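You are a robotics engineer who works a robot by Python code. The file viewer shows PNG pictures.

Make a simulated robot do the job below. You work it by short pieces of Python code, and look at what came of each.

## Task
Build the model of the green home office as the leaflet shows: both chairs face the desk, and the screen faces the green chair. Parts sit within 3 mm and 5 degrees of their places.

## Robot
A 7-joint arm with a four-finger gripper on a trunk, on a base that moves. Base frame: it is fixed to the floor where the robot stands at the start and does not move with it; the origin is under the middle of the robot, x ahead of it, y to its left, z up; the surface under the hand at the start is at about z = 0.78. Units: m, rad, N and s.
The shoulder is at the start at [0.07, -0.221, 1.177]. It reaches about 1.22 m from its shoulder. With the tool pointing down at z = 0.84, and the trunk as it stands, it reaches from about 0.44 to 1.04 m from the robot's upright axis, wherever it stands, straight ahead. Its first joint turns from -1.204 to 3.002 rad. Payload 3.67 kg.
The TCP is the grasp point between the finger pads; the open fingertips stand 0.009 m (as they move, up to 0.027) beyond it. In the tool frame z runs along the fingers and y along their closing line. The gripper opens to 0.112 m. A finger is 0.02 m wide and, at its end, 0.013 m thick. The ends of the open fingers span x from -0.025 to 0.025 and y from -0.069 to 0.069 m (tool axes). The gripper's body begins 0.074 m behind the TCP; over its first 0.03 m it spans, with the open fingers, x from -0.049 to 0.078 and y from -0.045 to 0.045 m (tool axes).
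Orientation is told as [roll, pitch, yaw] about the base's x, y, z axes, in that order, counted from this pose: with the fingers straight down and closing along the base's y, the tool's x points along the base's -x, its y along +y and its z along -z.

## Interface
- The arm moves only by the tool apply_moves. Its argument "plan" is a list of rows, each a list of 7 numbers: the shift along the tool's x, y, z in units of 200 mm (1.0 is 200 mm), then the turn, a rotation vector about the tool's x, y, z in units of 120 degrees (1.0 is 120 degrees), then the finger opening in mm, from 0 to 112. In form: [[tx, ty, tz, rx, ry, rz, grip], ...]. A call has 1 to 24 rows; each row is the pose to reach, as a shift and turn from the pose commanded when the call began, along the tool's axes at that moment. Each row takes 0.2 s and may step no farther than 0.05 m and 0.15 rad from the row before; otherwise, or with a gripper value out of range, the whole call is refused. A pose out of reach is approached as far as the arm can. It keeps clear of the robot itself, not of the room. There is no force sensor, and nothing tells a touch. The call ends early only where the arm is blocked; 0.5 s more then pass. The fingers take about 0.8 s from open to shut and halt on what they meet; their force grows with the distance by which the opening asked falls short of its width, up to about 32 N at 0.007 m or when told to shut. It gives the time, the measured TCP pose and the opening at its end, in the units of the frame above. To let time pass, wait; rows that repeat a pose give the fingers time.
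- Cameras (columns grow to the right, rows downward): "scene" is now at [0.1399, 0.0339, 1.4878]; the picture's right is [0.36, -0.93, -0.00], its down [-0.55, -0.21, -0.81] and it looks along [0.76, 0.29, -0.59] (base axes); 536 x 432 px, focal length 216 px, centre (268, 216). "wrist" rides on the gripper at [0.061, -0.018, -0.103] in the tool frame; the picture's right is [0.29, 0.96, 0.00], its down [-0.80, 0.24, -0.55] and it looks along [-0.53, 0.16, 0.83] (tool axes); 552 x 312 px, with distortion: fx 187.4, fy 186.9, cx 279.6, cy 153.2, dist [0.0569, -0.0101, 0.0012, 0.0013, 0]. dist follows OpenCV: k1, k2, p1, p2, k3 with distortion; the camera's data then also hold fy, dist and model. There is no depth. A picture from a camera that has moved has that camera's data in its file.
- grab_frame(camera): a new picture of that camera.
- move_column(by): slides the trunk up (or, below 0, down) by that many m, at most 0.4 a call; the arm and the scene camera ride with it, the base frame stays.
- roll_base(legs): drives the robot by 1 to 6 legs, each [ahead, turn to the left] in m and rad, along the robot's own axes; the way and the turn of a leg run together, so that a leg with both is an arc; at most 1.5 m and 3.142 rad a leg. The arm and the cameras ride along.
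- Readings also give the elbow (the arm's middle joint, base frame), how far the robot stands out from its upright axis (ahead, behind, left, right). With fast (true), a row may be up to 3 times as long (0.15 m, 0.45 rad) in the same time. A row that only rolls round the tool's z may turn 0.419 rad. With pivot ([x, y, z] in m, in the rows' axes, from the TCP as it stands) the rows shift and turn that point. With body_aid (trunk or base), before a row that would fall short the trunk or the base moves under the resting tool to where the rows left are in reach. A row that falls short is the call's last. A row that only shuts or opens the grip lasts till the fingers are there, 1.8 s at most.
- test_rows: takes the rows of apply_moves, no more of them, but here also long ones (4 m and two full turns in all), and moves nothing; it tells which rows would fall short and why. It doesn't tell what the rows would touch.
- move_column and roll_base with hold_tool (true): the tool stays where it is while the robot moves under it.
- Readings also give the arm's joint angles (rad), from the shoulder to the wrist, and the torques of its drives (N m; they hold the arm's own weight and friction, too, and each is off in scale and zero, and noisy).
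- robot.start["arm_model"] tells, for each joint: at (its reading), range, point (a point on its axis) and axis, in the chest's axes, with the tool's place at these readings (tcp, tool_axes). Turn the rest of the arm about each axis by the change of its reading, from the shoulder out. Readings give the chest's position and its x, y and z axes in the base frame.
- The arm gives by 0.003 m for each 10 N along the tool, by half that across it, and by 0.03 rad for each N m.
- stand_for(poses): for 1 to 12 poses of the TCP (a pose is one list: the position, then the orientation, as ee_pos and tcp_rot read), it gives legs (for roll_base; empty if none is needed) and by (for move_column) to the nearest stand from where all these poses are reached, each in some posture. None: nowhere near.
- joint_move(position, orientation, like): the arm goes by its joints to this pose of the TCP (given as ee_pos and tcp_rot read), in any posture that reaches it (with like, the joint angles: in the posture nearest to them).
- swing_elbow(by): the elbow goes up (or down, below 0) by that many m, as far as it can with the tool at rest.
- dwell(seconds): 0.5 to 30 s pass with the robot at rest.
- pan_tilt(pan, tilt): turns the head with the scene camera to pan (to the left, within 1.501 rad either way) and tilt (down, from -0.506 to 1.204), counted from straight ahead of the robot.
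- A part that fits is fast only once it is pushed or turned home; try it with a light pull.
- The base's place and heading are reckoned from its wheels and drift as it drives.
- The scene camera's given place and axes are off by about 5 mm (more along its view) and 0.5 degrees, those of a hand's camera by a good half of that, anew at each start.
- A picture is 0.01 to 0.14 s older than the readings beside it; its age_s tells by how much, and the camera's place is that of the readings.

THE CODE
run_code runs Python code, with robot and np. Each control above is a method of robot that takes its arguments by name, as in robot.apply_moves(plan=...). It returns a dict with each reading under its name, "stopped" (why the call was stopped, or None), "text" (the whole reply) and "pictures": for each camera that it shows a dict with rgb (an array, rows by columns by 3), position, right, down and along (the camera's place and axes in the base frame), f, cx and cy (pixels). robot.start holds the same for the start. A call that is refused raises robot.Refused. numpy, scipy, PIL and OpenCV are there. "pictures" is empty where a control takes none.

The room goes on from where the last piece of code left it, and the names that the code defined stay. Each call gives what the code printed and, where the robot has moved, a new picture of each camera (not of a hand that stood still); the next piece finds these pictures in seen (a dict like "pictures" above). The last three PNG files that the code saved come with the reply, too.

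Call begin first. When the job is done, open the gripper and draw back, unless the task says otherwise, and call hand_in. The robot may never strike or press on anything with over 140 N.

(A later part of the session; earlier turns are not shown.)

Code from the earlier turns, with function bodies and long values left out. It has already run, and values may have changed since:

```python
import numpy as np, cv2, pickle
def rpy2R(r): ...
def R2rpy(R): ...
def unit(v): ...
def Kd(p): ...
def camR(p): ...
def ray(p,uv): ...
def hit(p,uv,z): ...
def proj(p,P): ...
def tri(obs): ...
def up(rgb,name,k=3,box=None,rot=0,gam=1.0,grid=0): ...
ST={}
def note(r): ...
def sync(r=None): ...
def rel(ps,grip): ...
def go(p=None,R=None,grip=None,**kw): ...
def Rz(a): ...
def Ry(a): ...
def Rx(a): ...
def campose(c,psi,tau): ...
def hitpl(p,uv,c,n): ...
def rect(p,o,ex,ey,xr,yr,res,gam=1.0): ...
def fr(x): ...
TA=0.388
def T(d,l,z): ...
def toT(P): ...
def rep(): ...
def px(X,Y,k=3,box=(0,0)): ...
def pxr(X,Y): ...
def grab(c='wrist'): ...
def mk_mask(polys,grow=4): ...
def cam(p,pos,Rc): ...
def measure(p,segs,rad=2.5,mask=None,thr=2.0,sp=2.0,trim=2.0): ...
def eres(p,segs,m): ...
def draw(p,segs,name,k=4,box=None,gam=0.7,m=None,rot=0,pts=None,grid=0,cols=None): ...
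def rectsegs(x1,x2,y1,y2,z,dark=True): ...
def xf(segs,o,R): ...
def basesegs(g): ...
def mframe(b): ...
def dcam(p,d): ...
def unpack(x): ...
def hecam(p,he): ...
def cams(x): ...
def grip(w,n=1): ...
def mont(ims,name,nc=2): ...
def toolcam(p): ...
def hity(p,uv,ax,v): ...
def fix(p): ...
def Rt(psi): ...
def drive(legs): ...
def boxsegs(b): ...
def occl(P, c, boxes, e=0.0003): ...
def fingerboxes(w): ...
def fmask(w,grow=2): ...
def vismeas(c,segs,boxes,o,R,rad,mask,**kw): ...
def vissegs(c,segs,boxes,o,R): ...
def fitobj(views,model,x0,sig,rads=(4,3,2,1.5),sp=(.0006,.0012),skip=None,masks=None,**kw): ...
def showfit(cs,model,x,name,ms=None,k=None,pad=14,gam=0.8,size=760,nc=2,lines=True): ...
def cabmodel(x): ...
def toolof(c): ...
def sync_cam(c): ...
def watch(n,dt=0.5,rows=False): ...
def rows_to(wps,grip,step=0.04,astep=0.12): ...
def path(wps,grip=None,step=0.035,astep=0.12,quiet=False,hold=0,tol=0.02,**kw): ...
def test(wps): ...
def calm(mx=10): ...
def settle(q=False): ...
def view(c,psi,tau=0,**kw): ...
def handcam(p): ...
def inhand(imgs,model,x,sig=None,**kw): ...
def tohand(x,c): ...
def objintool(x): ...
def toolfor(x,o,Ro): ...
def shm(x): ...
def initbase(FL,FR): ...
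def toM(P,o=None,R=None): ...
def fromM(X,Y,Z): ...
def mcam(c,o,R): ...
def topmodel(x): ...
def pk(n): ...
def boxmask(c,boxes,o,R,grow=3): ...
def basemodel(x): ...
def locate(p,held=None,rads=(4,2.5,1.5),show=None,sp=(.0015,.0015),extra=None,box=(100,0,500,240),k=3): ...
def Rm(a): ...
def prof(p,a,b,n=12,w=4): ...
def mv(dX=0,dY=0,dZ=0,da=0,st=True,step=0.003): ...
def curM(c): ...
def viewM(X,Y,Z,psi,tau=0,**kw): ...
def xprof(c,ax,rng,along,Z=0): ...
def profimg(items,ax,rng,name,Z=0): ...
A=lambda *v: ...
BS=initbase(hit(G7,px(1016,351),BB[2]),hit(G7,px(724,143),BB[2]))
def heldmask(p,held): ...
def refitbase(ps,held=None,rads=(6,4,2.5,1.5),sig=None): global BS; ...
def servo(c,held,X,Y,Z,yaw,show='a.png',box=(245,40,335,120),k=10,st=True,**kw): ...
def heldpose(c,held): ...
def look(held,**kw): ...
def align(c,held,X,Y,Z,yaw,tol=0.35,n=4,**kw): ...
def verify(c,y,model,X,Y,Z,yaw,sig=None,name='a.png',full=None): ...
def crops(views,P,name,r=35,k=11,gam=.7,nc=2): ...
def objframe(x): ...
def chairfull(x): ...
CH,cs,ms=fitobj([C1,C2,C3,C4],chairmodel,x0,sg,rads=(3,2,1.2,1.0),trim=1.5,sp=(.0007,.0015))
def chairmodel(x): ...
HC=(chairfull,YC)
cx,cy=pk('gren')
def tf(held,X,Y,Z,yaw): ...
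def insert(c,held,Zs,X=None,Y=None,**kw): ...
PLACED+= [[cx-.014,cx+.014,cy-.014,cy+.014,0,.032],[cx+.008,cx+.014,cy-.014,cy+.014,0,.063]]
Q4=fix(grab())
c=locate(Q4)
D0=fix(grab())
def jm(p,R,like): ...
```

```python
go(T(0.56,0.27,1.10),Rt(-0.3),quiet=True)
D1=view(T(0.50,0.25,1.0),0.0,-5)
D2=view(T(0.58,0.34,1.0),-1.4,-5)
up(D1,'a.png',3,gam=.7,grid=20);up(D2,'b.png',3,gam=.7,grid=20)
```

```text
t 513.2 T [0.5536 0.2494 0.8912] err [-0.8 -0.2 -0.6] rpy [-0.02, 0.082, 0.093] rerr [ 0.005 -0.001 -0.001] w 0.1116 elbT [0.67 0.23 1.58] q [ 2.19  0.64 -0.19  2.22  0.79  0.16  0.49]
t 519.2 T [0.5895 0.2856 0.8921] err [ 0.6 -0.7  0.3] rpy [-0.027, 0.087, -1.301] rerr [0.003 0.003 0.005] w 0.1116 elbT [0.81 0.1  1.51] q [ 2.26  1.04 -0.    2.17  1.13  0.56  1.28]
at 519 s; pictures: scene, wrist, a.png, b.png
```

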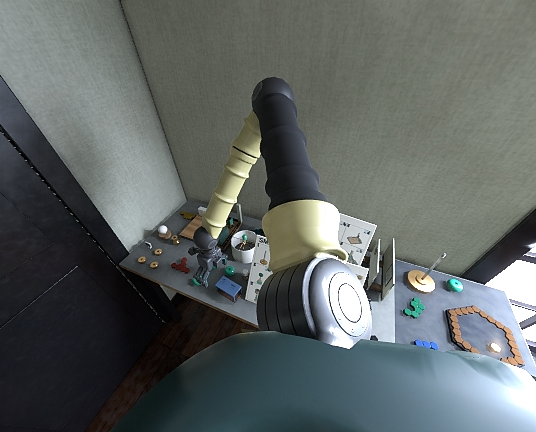

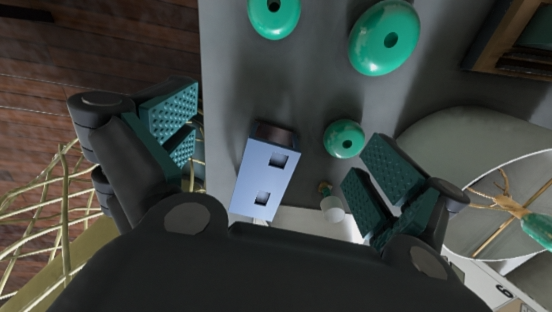

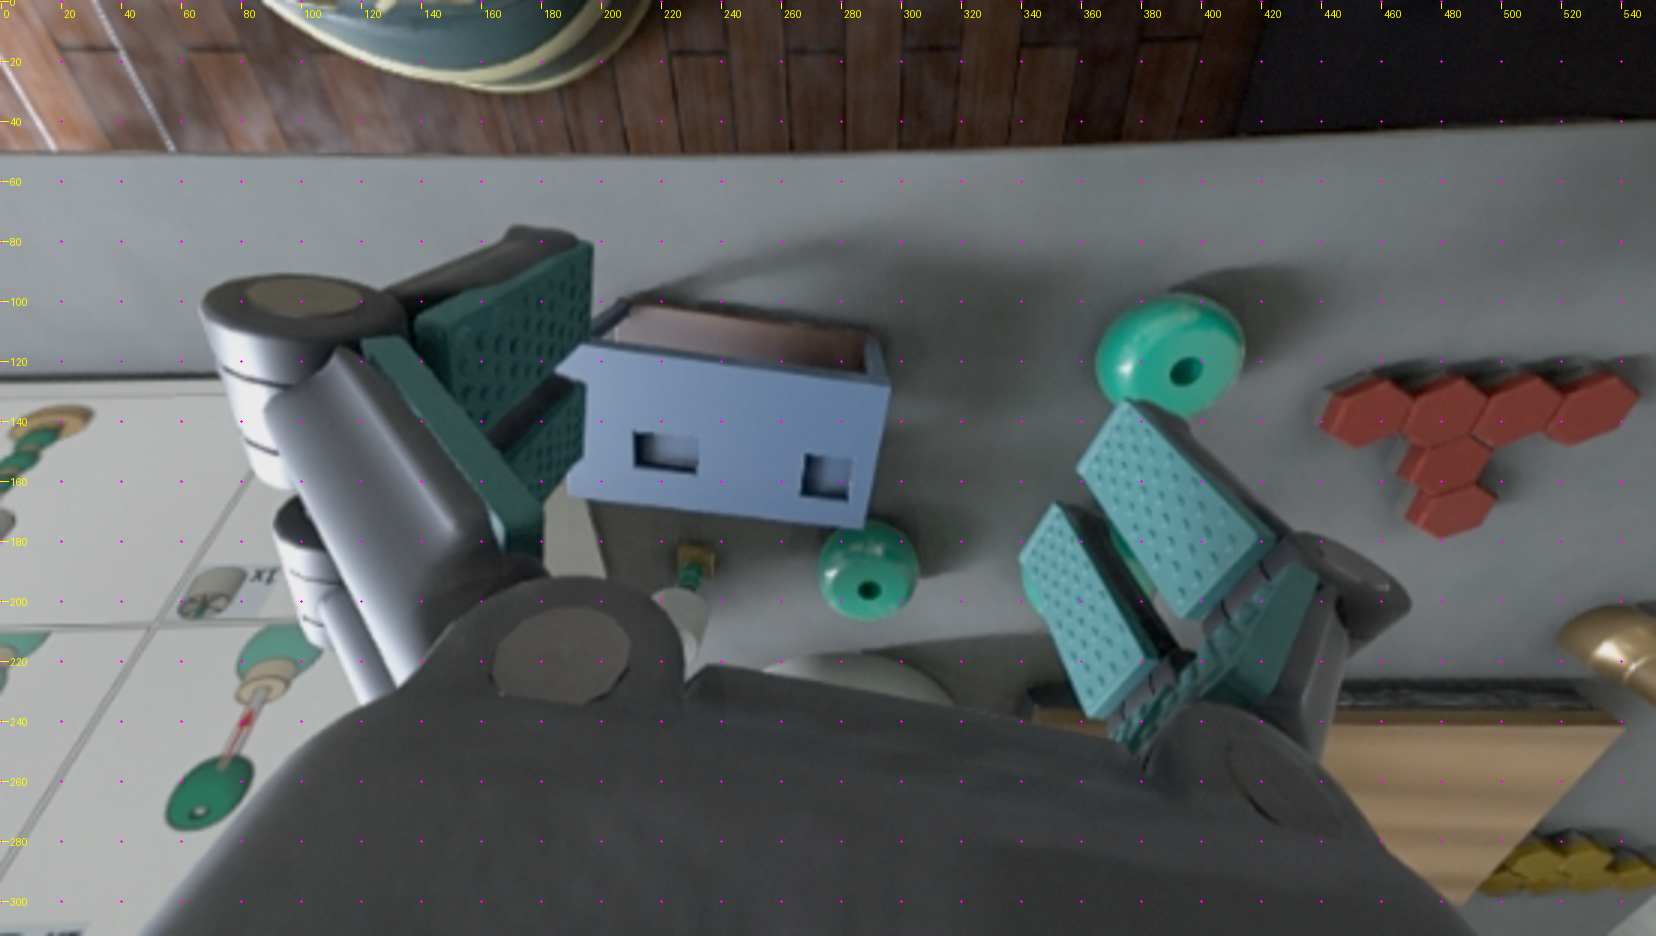

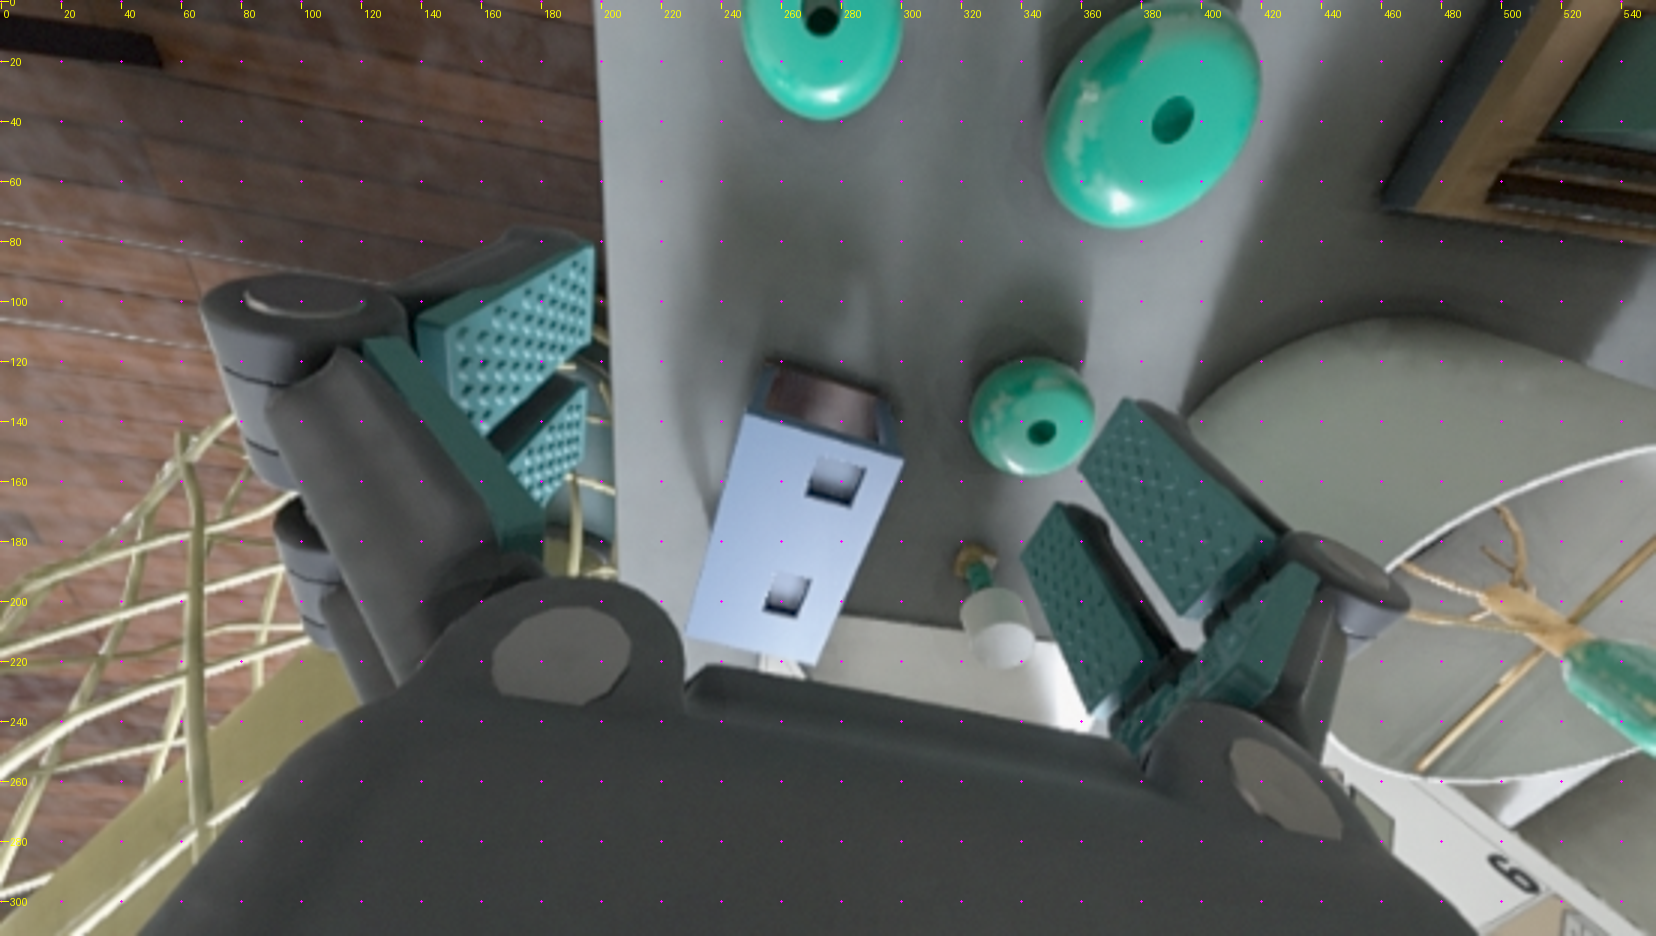

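```python
K={'topFL':[(D1,(891,386)),(D2,(746,414))],'topBL':[(D1,(864,528)),(D2,(904,459))],'topBR':[(D1,(567,494)),(D2,(815,665))],
'lp1':[(D1,(804,453)),(D2,(805,499))],'lp2':[(D1,(852,459)),(D2,(817,455))],'lp3':[(D1,(848,502)),(D2,(867,467))],'lp4':[(D1,(799,497)),(D2,(851,509))],
'sp1':[(D1,(634,431)),(D2,(763,611))],'sp2':[(D1,(699,438)),(D2,(773,571))],'sp3':[(D1,(697,474)),(D2,(812,579))],'sp4':[(D1,(632,467)),(D2,(799,618))],
'plateFL':[(D1,(876,330)),(D2,(767,359))],'lampbase':[(D1,(696,562)),(D2,(975,562))]}
PP={}
for k,v in K.items():
    PP[k],e=tri([(p,px(*u)) for p,u in v]); print(k,toT(PP[k]),np.abs(e).max())
print('leaflet foot',toT(hit(D2,[px(845,615),px(1050,640)],.782)),toT(hit(D1,[px(606,577),px(570,480),px(220,380)],.782)))
print('leaflet top corner',tri([(D0,px(663,164)),(fix(dict(seen['wrist'],tp=ST['p'],tR=ST['R'])),px(663,164))])[0] if False else toT(hit(D0,px(663,164),1.055)))
v=toT(PP['topBL']-PP['topBR']); a=np.arctan2(v[1],v[0]); o=(PP['topFL']+PP['topBR'])/2; o[2]=.779; print(a,toT(o))
for k in PP: print(k,np.round((PP[k]-o)@Rz(TA+a)*1000,1))
```

```text
topFL [0.561  0.2656 0.8378] 0.4
topBL [0.6135 0.2584 0.8381] 0.2
topBR [0.5995 0.1582 0.8365] 0.1
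lp1 [0.5836 0.2382 0.8387] 0.5
lp2 [0.5857 0.2544 0.8377] 0.3
lp3 [0.6025 0.253  0.8379] 0.1
lp4 [0.6001 0.2363 0.8385] 0.0
sp1 [0.5754 0.1851 0.8382] 0.2
sp2 [0.577  0.2057 0.8395] 0.0
sp3 [0.5916 0.2027 0.8373] 0.1
sp4 [0.5897 0.1813 0.8356] 0.0
plateFL [0.5606 0.2644 0.7783] 0.6
lampbase [0.6726 0.1804 0.7822] 0.0
leaflet foot [[0.6166 0.1355 0.782 ]
 [0.7252 0.1377 0.782 ]] [[0.6813 0.1356 0.782 ]
 [0.626  0.1308 0.782 ]
 [0.5793 0.0096 0.782 ]]
leaflet top corner [0.7264 0.1394 1.055 ]
1.4317249173712494 [0.5802 0.2119 0.779 ]
topFL [50.5 26.5 58.8]
topBL [ 50.7 -26.5  59.1]
topBR [-50.5 -26.5  57.5]
lp1 [26.6  0.3 59.7]
lp2 [42.8  0.5 58.7]
lp3 [ 43.8 -16.4  58.9]
lp4 [ 26.9 -16.3  59.5]
sp1 [-27.2   1.1  59.2]
sp2 [-6.5  2.3 60.5]
sp3 [ -7.5 -12.5  58.3]
sp4 [-29.  -13.6  56.6]
plateFL [49.2 26.7 -0.7]
lampbase [-18.4 -95.9   3.2]
at 519 s; pictures: none, as the robot has not moved
```

```python
def deskmodel(x,full=False):
    o,R=objframe(x); L,W,H=x['L']/2,x['W']/2,x['H']; lp,wp=x['Lp']/2,x['Wp']/2
    B=[[-L,L,-W,W,H-x['t'],H],[-lp,lp,-wp,wp,0,x['hp']]]
    S=boxsegs(B[0])[:4]+rectsegs(x['a1'],x['a2'],x['a3'],x['a4'],H)+rectsegs(x['b1'],x['b2'],x['b3'],x['b4'],H)
    if full: S+=boxsegs(B[0])[4:]+boxsegs(B[1])
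    return o,R,S,B
deskfull=lambda x: deskmodel(x,True)
d_,l_,_=toT(o)
x0=dict(d=d_,l=l_,z=.779,a=a,rx=0,ry=0,L=.101,W=.053,H=.0588,t=.008,Lp=.0995,Wp=.053,hp=.008,a1=.0267,a2=.0433,a3=-.0164,a4=.0004,b1=-.028,b2=-.007,b3=-.013,b4=.0016)
o,R=objframe(x0)
go(T(0.55,0.27,0.93),Rt(0.2),quiet=True)
go(o+R@[-.012,0,.115],Rt(a),grip=76); settle(); D3=fix(grab())
sg=dict(d=.002,l=.002,a=.02,L=.001,W=.001,H=.002,**{k:.001 for k in('a1','a2','a3','a4','b1','b2','b3','b4')})
DK,cs,ms=fitobj([D1,D2,D3],deskmodel,x0,sg,rads=(3,2,1.2))
showfit(cs,deskfull,DK,'a.png',ms,pad=8); showfit(cs,deskfull,DK,'b.png',pad=8,lines=False,gam=.6)
```

```text
t 528.7 T [0.5781 0.1995 0.8944] err [-0.5 -0.5  0.4] rpy [0.001, -0.003, 1.82] rerr [0.003 0.002 0.   ] w 0.0755 elbT [0.62 0.26 1.59] q [ 2.16  0.52 -0.32  2.31  0.01  0.24 -0.43]
t 532.8 T [0.578  0.1996 0.8946] err [-0.6 -0.4  0.6] rpy [-0.001, -0.003, 1.82] rerr [ 0.003 -0.     0.   ] w 0.0755 elbT [0.62 0.26 1.59] q [ 2.16  0.52 -0.32  2.31  0.01  0.24 -0.43]
d=580.0(0.4) l=211.7(0.4) a=1424.8(1.4) L=100.7(0.4) W=53.7(0.2) H=59.2(0.6) a1=27.0(0.2) a2=43.4(0.2) a3=-16.2(0.1) a4=0.4(0.1) b1=-27.7(0.2) b2=-7.2(0.2) b3=-12.7(0.1) b4=1.0(0.1)
n [182, 165, 222] med [0.06, 0.08, 0.07] dcam max 1.1
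at 533 s; pictures: scene, wrist, a.png, b.png
```

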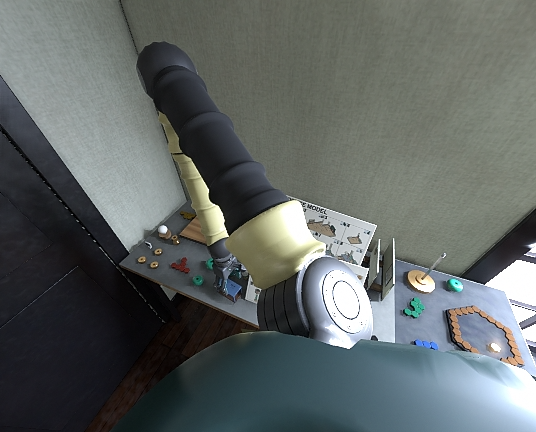

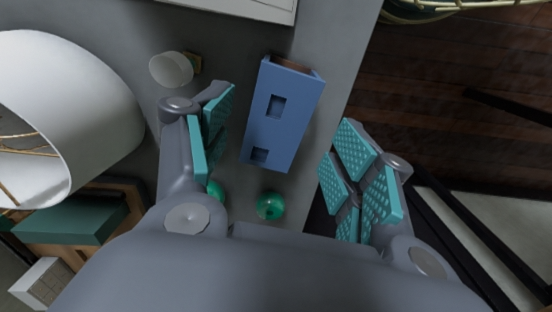

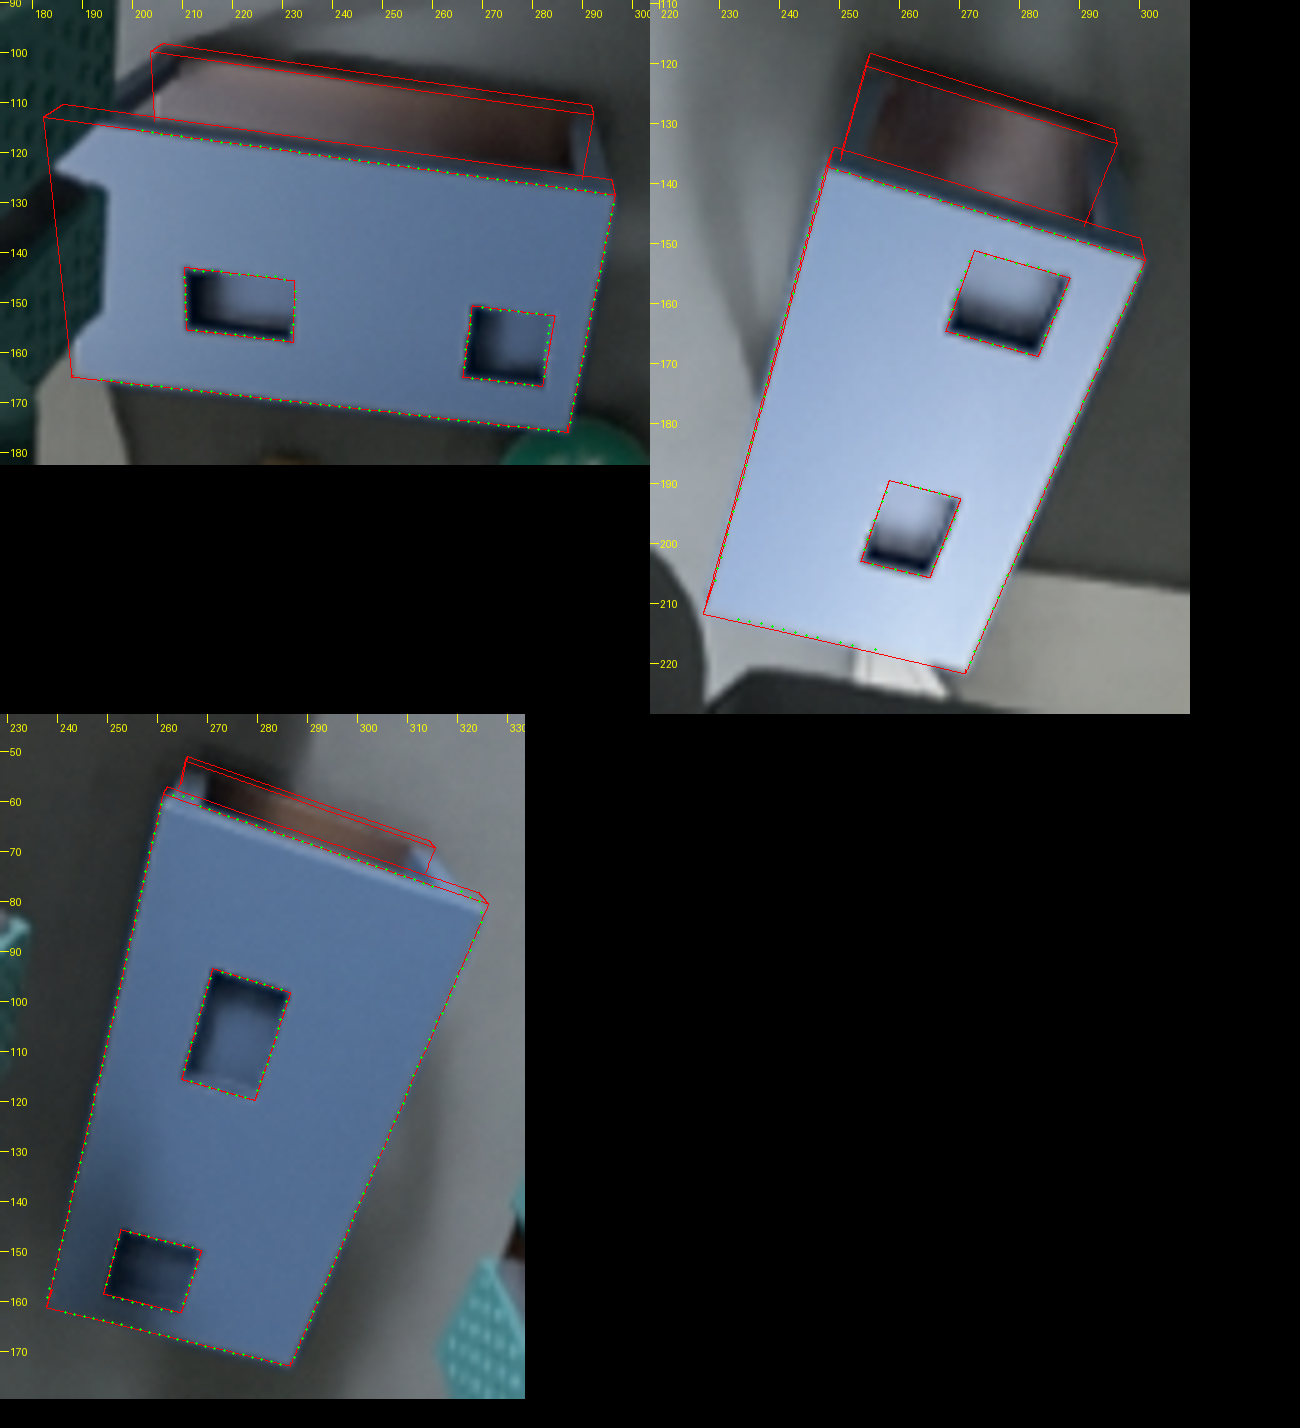

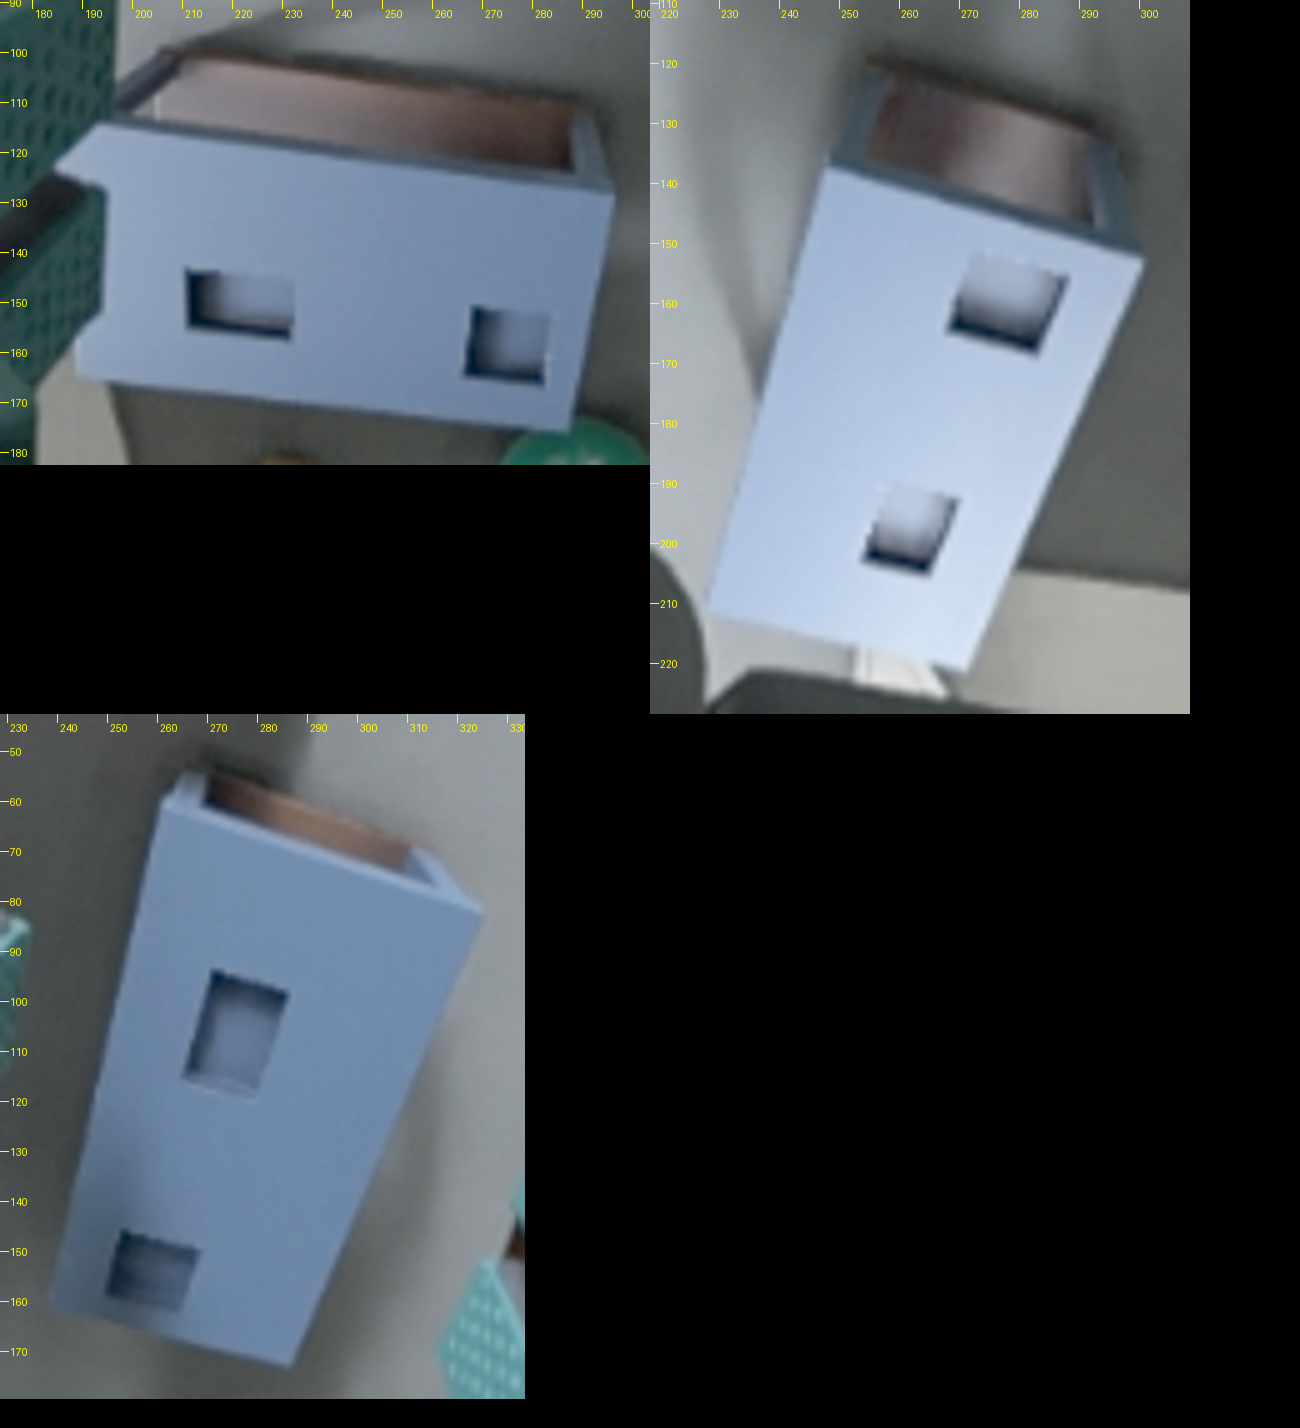

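```python
def deskmodel(x,full=False):
    o,R=objframe(x); L,W,H=x['L']/2,x['W']/2,x['H']
    B=[[-L,L,-W,W,H-x['t'],H],[-L,L,-W,W,0,x['hp']]]
    S=boxsegs(B[0])[:4]+rectsegs(x['a1'],x['a2'],x['a3'],x['a4'],H)+rectsegs(x['b1'],x['b2'],x['b3'],x['b4'],H)
    if full: S+=boxsegs(B[0])[4:]+boxsegs(B[1])
    else: S[3]=boxsegs(B[0])[7]
    return o,R,S,B
x0=dict(DK); x0.update(L=.0995,l=DK['l']+.0006,**{k:DK[k]-.0006 for k in('a1','a2','b1','b2')})
DK,cs,ms=fitobj([D1,D2,D3],deskmodel,x0,sg,rads=(1.5,1.2),skip={1:[3]})
sync_cam(cs[2]); o,R=objframe(DK)
go(o+R@[-.011,0,.0615],Rt(DK['a']),step=0.015); settle(); D4=fix(grab())
X2,cs,ms=fitobj([D4],deskmodel,DK,dict(d=.002,l=.002,z=.001,a=.01),rads=(3,2,1.2))
y=tohand(X2,cs[0]); print({k:round(y[k]*1000,1) for k in('d','l','z','a','rx','ry')})
showfit(cs,deskfull,X2,'a.png',ms,pad=10,size=1000)
```

```text
d=580.0(0.4) l=212.3(0.4) a=1424.7(1.4) L=99.6(0.4) W=53.7(0.2) H=59.2(0.6) a1=26.5(0.2) a2=42.8(0.2) a3=-16.2(0.1) a4=0.4(0.1) b1=-28.2(0.2) b2=-7.7(0.2) b3=-12.7(0.1) b4=1.0(0.1)
n [183, 154, 218] med [0.06, 0.07, 0.07] dcam max 0.9
resync mm [-0.5  0.   0.1] [ 0.0033 -0.0008  0.0016]
t 534.4 T [0.5791 0.201  0.8401] err [ 0.7 -0.4 -0.4] rpy [0.0, -0.001, 1.814] rerr [0.001 0.    0.001] w 0.0755 elbT [0.63 0.28 1.53] q [ 2.03  0.55 -0.25  2.23  0.01  0.28 -0.42]
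t 538.5 T [0.579  0.2011 0.8403] err [ 0.6 -0.4 -0.2] rpy [0.0, -0.001, 1.814] rerr [0.001 0.    0.001] w 0.0755 elbT [0.63 0.28 1.53] q [ 2.03  0.55 -0.25  2.23  0.01  0.28 -0.42]
d=580.4(0.6) l=212.2(0.6) z=778.6(0.5) a=1425.9(1.8)
n [212] med [0.07] dcam max 0.3
{'d': np.float64(11.0), 'l': np.float64(0.9), 'z': np.float64(-62.3), 'a': np.float64(0.8), 'rx': np.float64(1.0), 'ry': np.float64(1.6)}
at 539 s; pictures: scene, wrist, a.png
```

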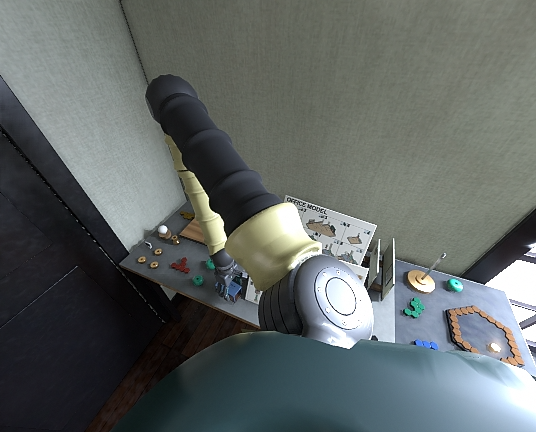

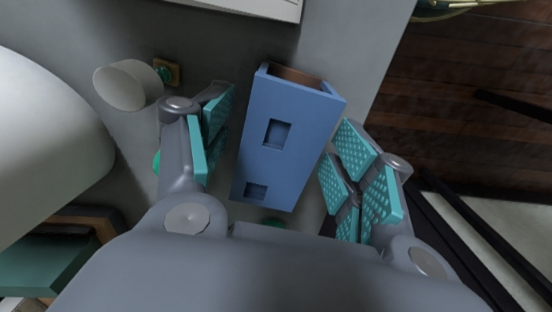

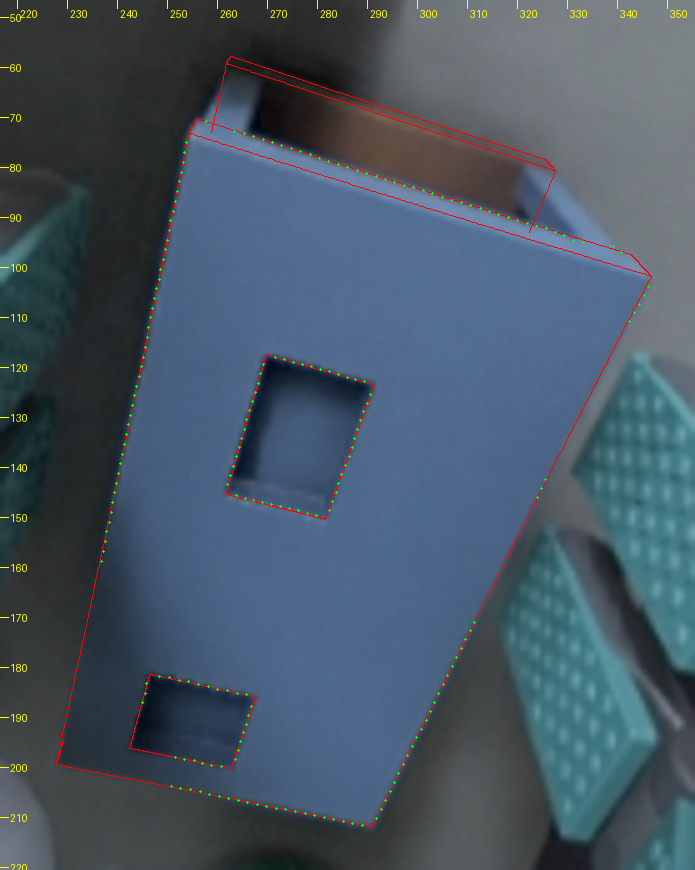

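```python
for w in (64,57,52,0): grip(w)
D5=fix(grab())
go(ST['cp']+[0,0,0.03],step=0.008); calm(); D6=fix(grab())
y['l']=0.0003
YD,cs,ms=inhand([D6],deskmodel,y,dict(d=.002,l=.001,z=.001,a=.005,rx=.005,ry=.005),rads=(3,2,1.2))
o,R,S,B=deskfull(YD)
mont([draw(cs[0],vissegs(cs[0],S,B,o,R),None,6,(220,50,355,220),gam=.6,grid=10,m=ms[0]),draw(D6,[],None,6,(220,50,355,220),gam=.6,grid=10)],'a.png')
```

```text
grip 64 -> 0.0637 None
grip 57 -> 0.0567 None
grip 52 -> 0.0531 None
grip 0 -> 0.0531 None
t 543.0 T [0.5787 0.2013 0.8699] err [ 0.2 -0.1 -0.6] rpy [0.001, 0.0, 1.814] rerr [-0.     0.001  0.001] w 0.0531 elbT [0.63 0.27 1.57] q [ 2.1   0.54 -0.29  2.27  0.    0.26 -0.42]
d=10.4(0.2) l=0.4(0.2) z=-61.7(0.2) a=-0.3(1.5) rx=3.5(4.1) ry=0.5(2.7)
n [141] med [0.09] dcam max 0.0
at 545 s; pictures: scene, wrist, a.png
```

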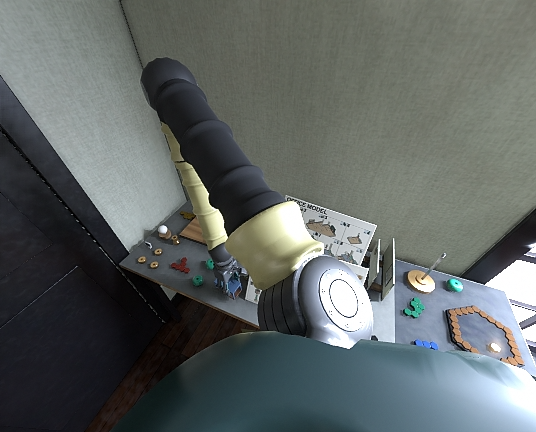

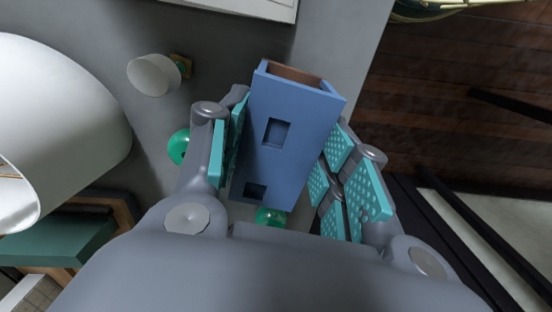

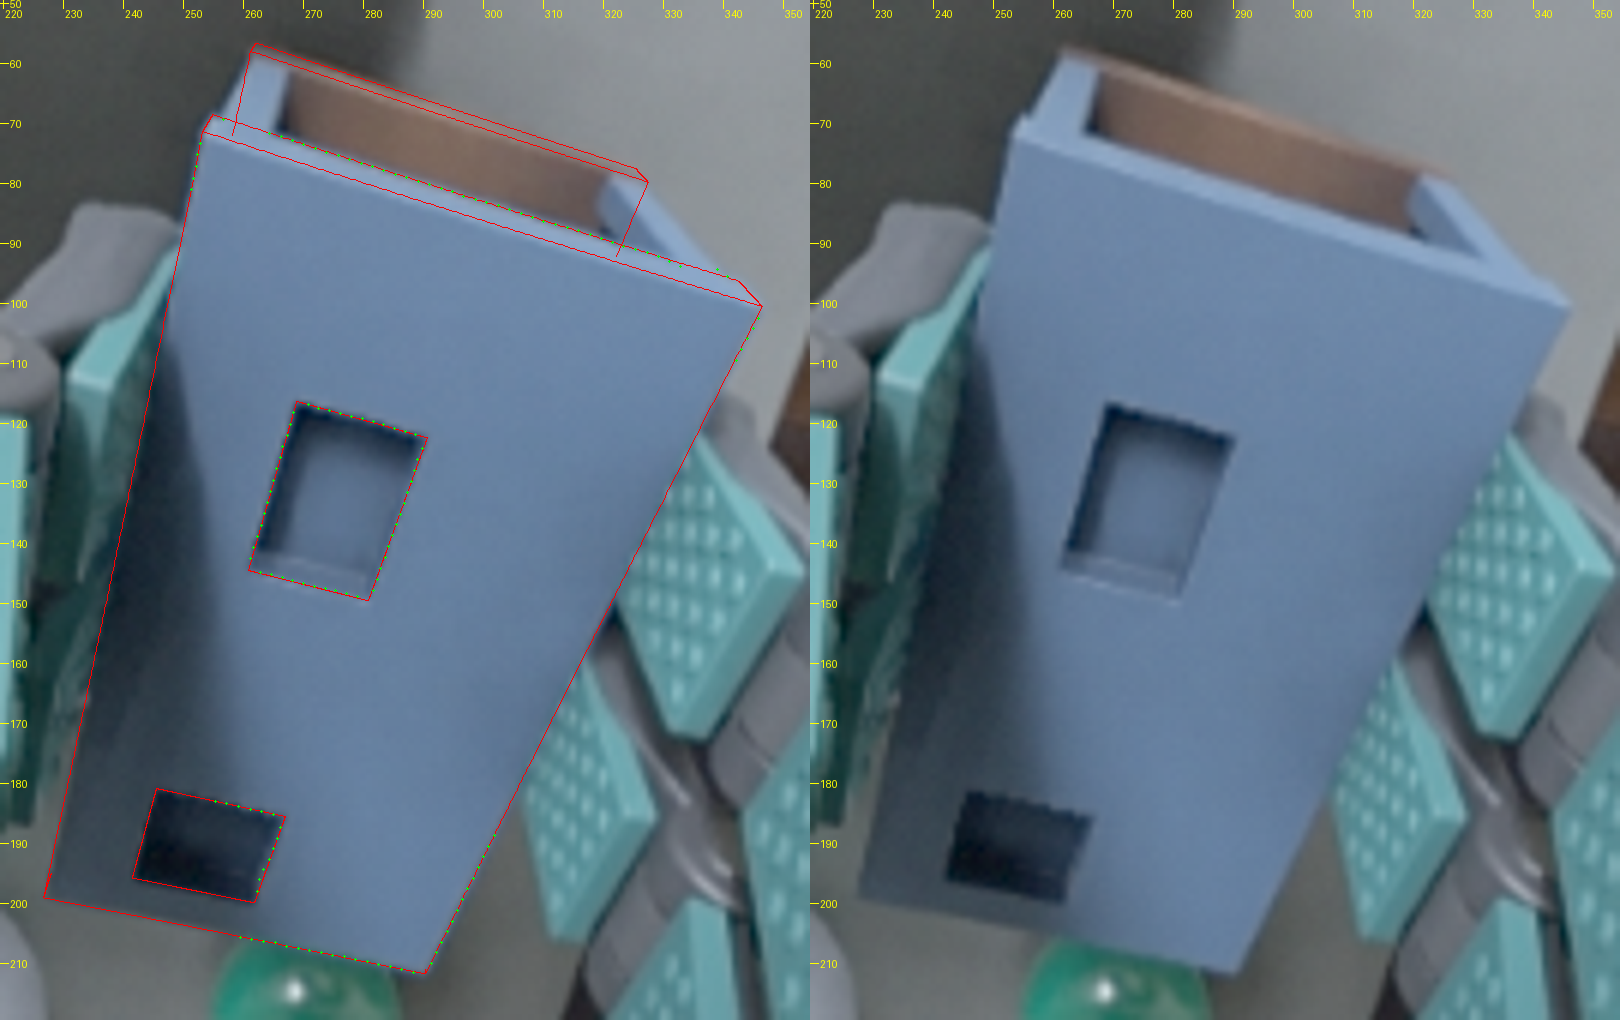

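```python
YD.update(rx=0.001); HD=(deskfull,YD)
cx,cy=pk('desk')
path([(T(0.585,0.26,0.925),None),(T(0.62,0.42,0.925),None),tf(HD,.16,-.07,.06,np.pi/2),tf(HD,.16,.06,.045,np.pi/2)],step=0.025); calm(); assert ST['w']>.05
g=fix(grab()); cs,ms=refitbase([g],HD,rads=(4,2.5,1.5),sig=dict(d=.002,l=.002,z=.0005,a=.003))
c=locate(g,HD)
c=servo(c,HD,cx-.002,cy,0.022,np.pi/2,box=(100,0,552,260),k=3)
```

```text
t 554.8 T [0.8086 0.4754 0.9104] err [ 2.1  0.3 -0.6] rpy [0.0, 0.004, 0.412] rerr [-0.001  0.004 -0.003] w 0.0531 elbT [0.57 0.32 1.52] q [ 1.95  0.4  -0.51  1.46  0.64 -0.57  0.47]
d=753.6(0.6) l=634.1(0.6) z=804.2(0.4) a=27.8(1.2)
n [221] med [0.18] dcam max 0.1

n [221] med [0.18] dcam max 0.1
held part in model: mm [159.44  59.21  43.6 ] ypr [1.5655 0.0036 0.0003]
resync mm [ 0.6  0.7 -1.4] [-0.0012  0.0034 -0.0043]
t 566.5 T [0.8943 0.464  0.8898] err [-0.2 -0.6  1.9] rpy [0.001, 0.001, 0.418] rerr [0.001 0.002 0.002] w 0.0531 elbT [0.62 0.31 1.48] q [ 1.87  0.51 -0.53  1.3   0.63 -0.65  0.42]

n [236] med [0.06] dcam max 0.9
held part in model: mm [173.18 146.09  23.35] ypr [1.5736 0.001  0.0022]
at 567 s; pictures: scene, wrist, a.png
```

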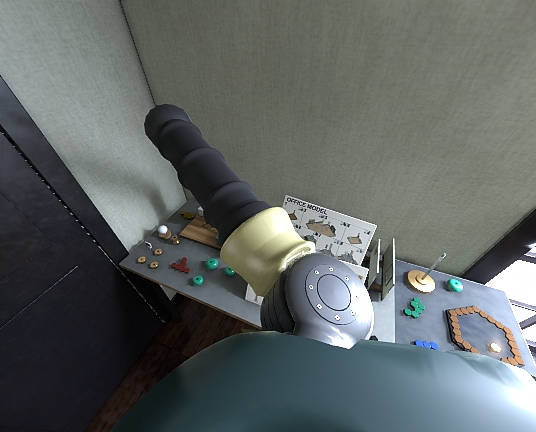

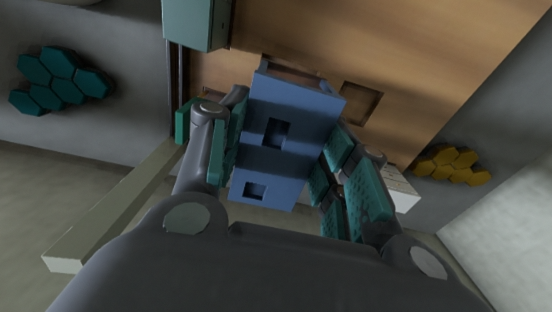

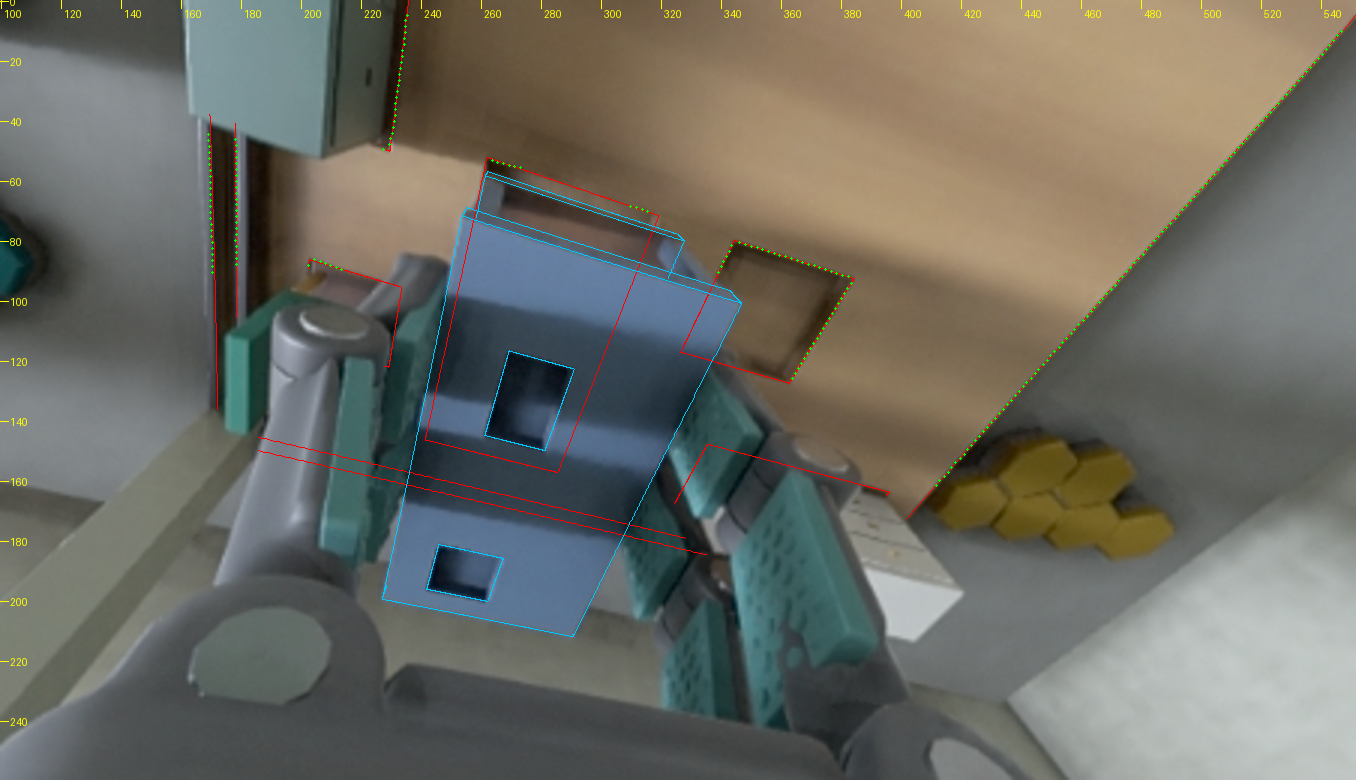

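```python
bx=dict(box=(240,40,350,110),k=9)
c=servo(c,HD,cx,cy,0.003,np.pi/2,**bx)
c=align(c,HD,cx,cy,0.002,np.pi/2,tol=0.35,n=4,**bx)
P,e=heldpose(c,HD)
if np.abs(P[:2]-np.array([cx,cy])*1000).max()<0.55: c=insert(c,HD,(-2.5,-6,-9.5),**bx)
```

```text
resync mm [-0.4 -0.4  1.4] [0.0016 0.0018 0.0028]
t 570.3 T [0.8947 0.4613 0.8676] err [ 0.2 -1.4 -1.3] rpy [0.001, 0.001, 0.418] rerr [0.001 0.002 0.002] w 0.0531 elbT [0.62 0.3  1.46] q [ 1.84  0.53 -0.51  1.28  0.63 -0.64  0.42]

n [211] med [0.1] dcam max 0.8
held part in model: mm [176.04 146.41   1.91] ypr [1.5734 0.0016 0.003 ]
t 572.4 T [0.8947 0.4616 0.8681] err [ 0.1 -2.1 -0.9] rpy [0.001, 0.001, 0.418] rerr [0.001 0.002 0.002] w 0.0531 elbT [0.63 0.31 1.46] q [ 1.83  0.53 -0.51  1.27  0.63 -0.64  0.42]

n [211] med [0.09] dcam max 0.9
held part in model: mm [174.72 146.82   1.68] ypr [1.5734 0.0017 0.0031]
aligned
t 574.9 T [0.8958 0.4628 0.8646] err [ 1.1 -0.9 -0.3] rpy [-0.003, -0.002, 0.418] rerr [-0.001 -0.002  0.002] w 0.0531 elbT [0.63 0.31 1.46] q [ 1.83  0.53 -0.5   1.27  0.63 -0.64  0.42]
   torques [43.08, -10.97, -6.59, -10.48, 0.34, 0.59, -0.09]

n [210] med [0.09] dcam max 1.4
held part in model: mm [174.32 147.05  -1.48] ypr [ 1.5721 -0.0006  0.0013]
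t 577.5 T [0.8954 0.4634 0.8594] err [ 0.7 -0.3 -0.9] rpy [-0.004, 0.005, 0.414] rerr [-0.005  0.004 -0.002] w 0.0531 elbT [0.63 0.31 1.45] q [ 1.82  0.53 -0.5   1.26  0.64 -0.64  0.43]
   torques [43.42, -11.74, -7.8, -11.98, 0.18, 0.93, 0.03]

n [208] med [0.1] dcam max 1.1
held part in model: mm [174.45 146.61  -6.36] ypr [ 1.5694  0.0049 -0.0011]
t 579.8 T [0.8938 0.462  0.859 ] err [-0.8 -1.7  1.8] rpy [0.001, -0.002, 0.415] rerr [ 0.002 -0.001 -0.001] w 0.0531 elbT [0.63 0.31 1.45] q [ 1.82  0.53 -0.5   1.26  0.64 -0.64  0.42]
   torques [41.97, -11.38, -6.09, -8.67, 0.2, 0.19, 0.03]

n [206] med [0.07] dcam max 0.6
held part in model: mm [174.58 146.37  -7.75] ypr [ 1.5703 -0.0002  0.0023]
resisted
at 580 s; pictures: scene, wrist, a.png
```

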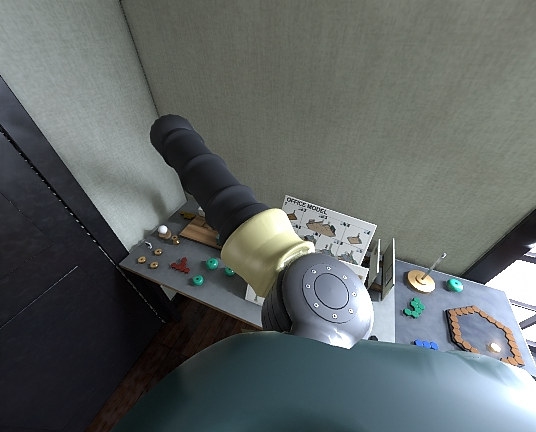

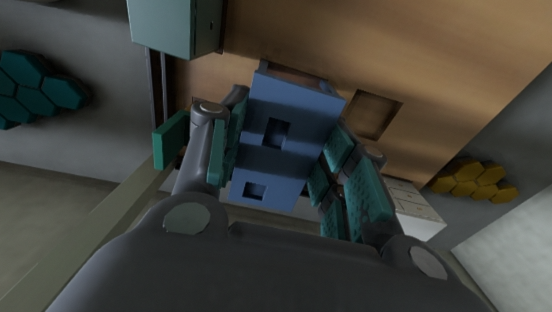

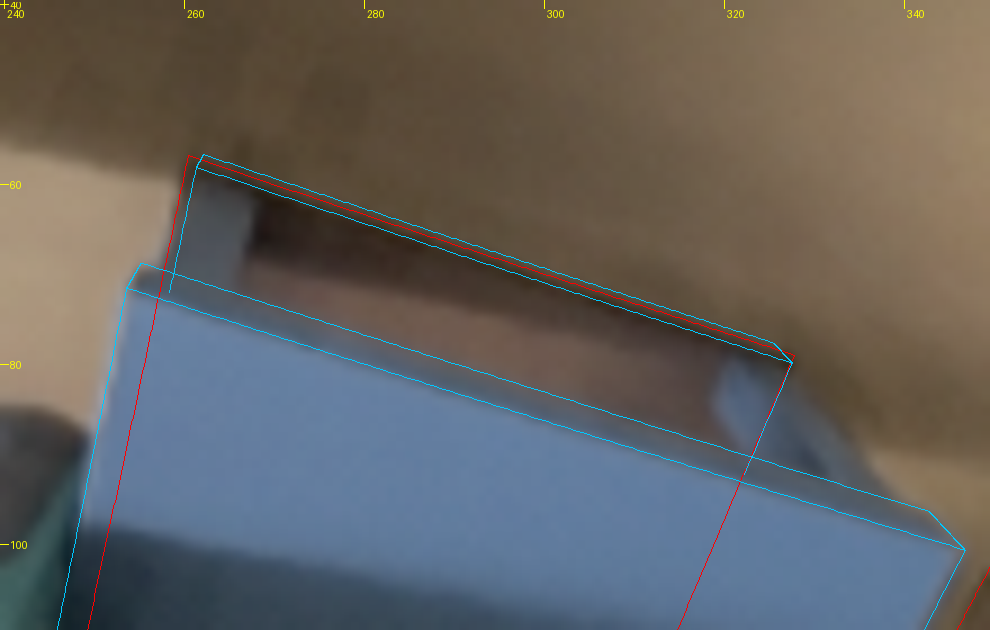

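```python
mv(0,0,1.3)
grip(59); calm()
go(ST['cp']+[0,0,0.06],step=0.01); grip(90); calm()
PLACED+=[[cx-.0265,cx+.0265,cy-.05,cy+.05,.043,.0515]]
Q5=fix(grab()); c=locate(Q5)
XD=verify(c,DK,deskmodel,cx,cy,-.0078,np.pi/2,sig=dict(d=.001,l=.001,z=.001,a=.01),full=deskfull)
```

```text
t 582.0 T [0.8938 0.463  0.8583] err [-0.9 -0.7 -0.2] rpy [-0.004, 0.002, 0.416] rerr [-0.004  0.001 -0.   ] w 0.0531 elbT [0.63 0.31 1.45] q [ 1.82  0.52 -0.5   1.26  0.64 -0.64  0.43]
grip 59 -> 0.059 None
t 586.7 T [0.8936 0.4628 0.9176] err [-1.  -0.9 -0.9] rpy [-0.006, 0.002, 0.416] rerr [-0.006  0.    -0.   ] w 0.059 elbT [0.61 0.3  1.5 ] q [ 1.92  0.5  -0.56  1.33  0.61 -0.67  0.44]
grip 90 -> 0.0895 None

n [333] med [0.09] dcam max 1.0
d=904.7(0.1) l=463.6(0.1) z=796.6(0.2) a=22.6(1.9)
n [217] med [0.16] dcam max 0.0
in model [174.6 146.3  -7.6] want [175.  146.6  -7.8] dyaw -0.0052 0 0
at 589 s; pictures: scene, wrist, a.png
```

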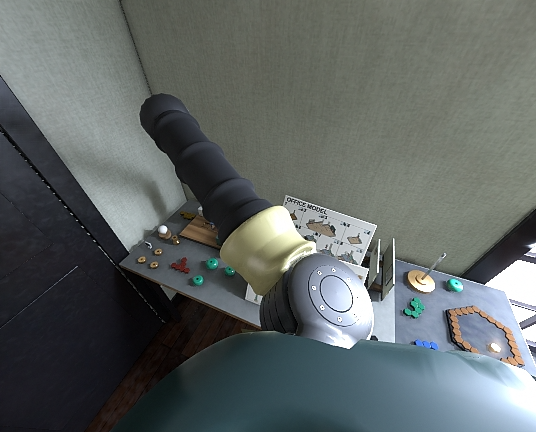

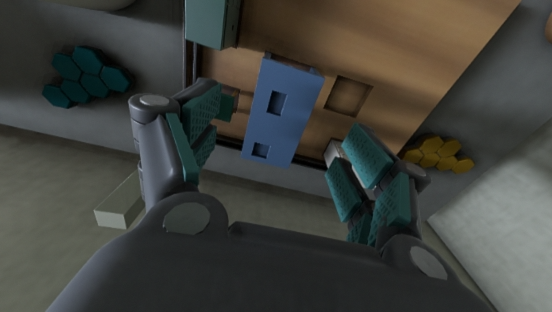

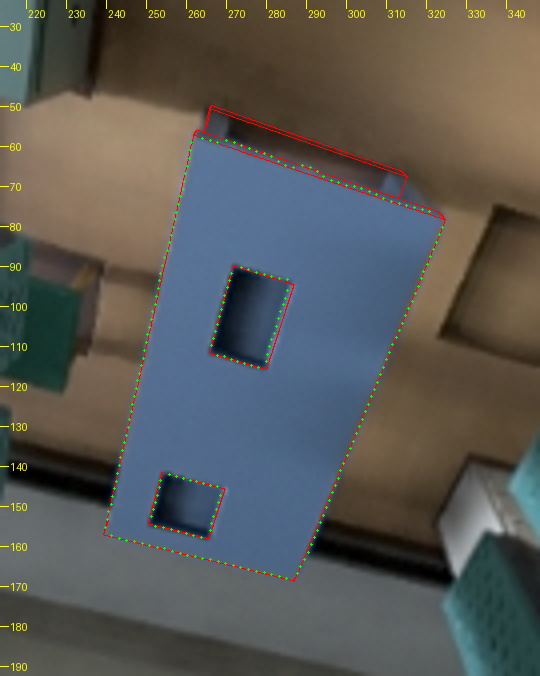

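```python
DESKM=toM(T(XD['d'],XD['l'],XD['z'])); DESKA=XD['a']-BS['a']+np.pi/2
path([(ST['cp']+Rm(0)@[-.02,-.03,0.08],None),(T(0.70,0.25,1.18),Rt(0.5))],grip=112); calm()
drive([[-0.66,0]]); calm(); sync()
K0=fix(grab()); up(K0,'a.png',3,gam=.7,grid=20)
```

```text
t 594.3 T [0.7001 0.2525 1.1801] err [0.1 2.5 0.1] rpy [0.002, -0.002, 0.885] rerr [ 0.003  0.    -0.003] w 0.1117 elbT [0.49 0.12 1.81] q [ 2.68  0.2  -0.76  2.22  0.4  -0.48  0.  ]
stopped None robotT [ 0.1745 -0.8737  0.    ] 1.601
t 599.5 T [ 0.7288 -0.4107  1.1803] err [0. 0. 0.] rpy [0.001, -0.003, 0.881] rerr [0. 0. 0.] w 0.1117 elbT [ 0.51 -0.54  1.81] q [ 2.68  0.2  -0.76  2.22  0.4  -0.48 -0.  ]
at 601 s; pictures: scene, wrist, a.png
```

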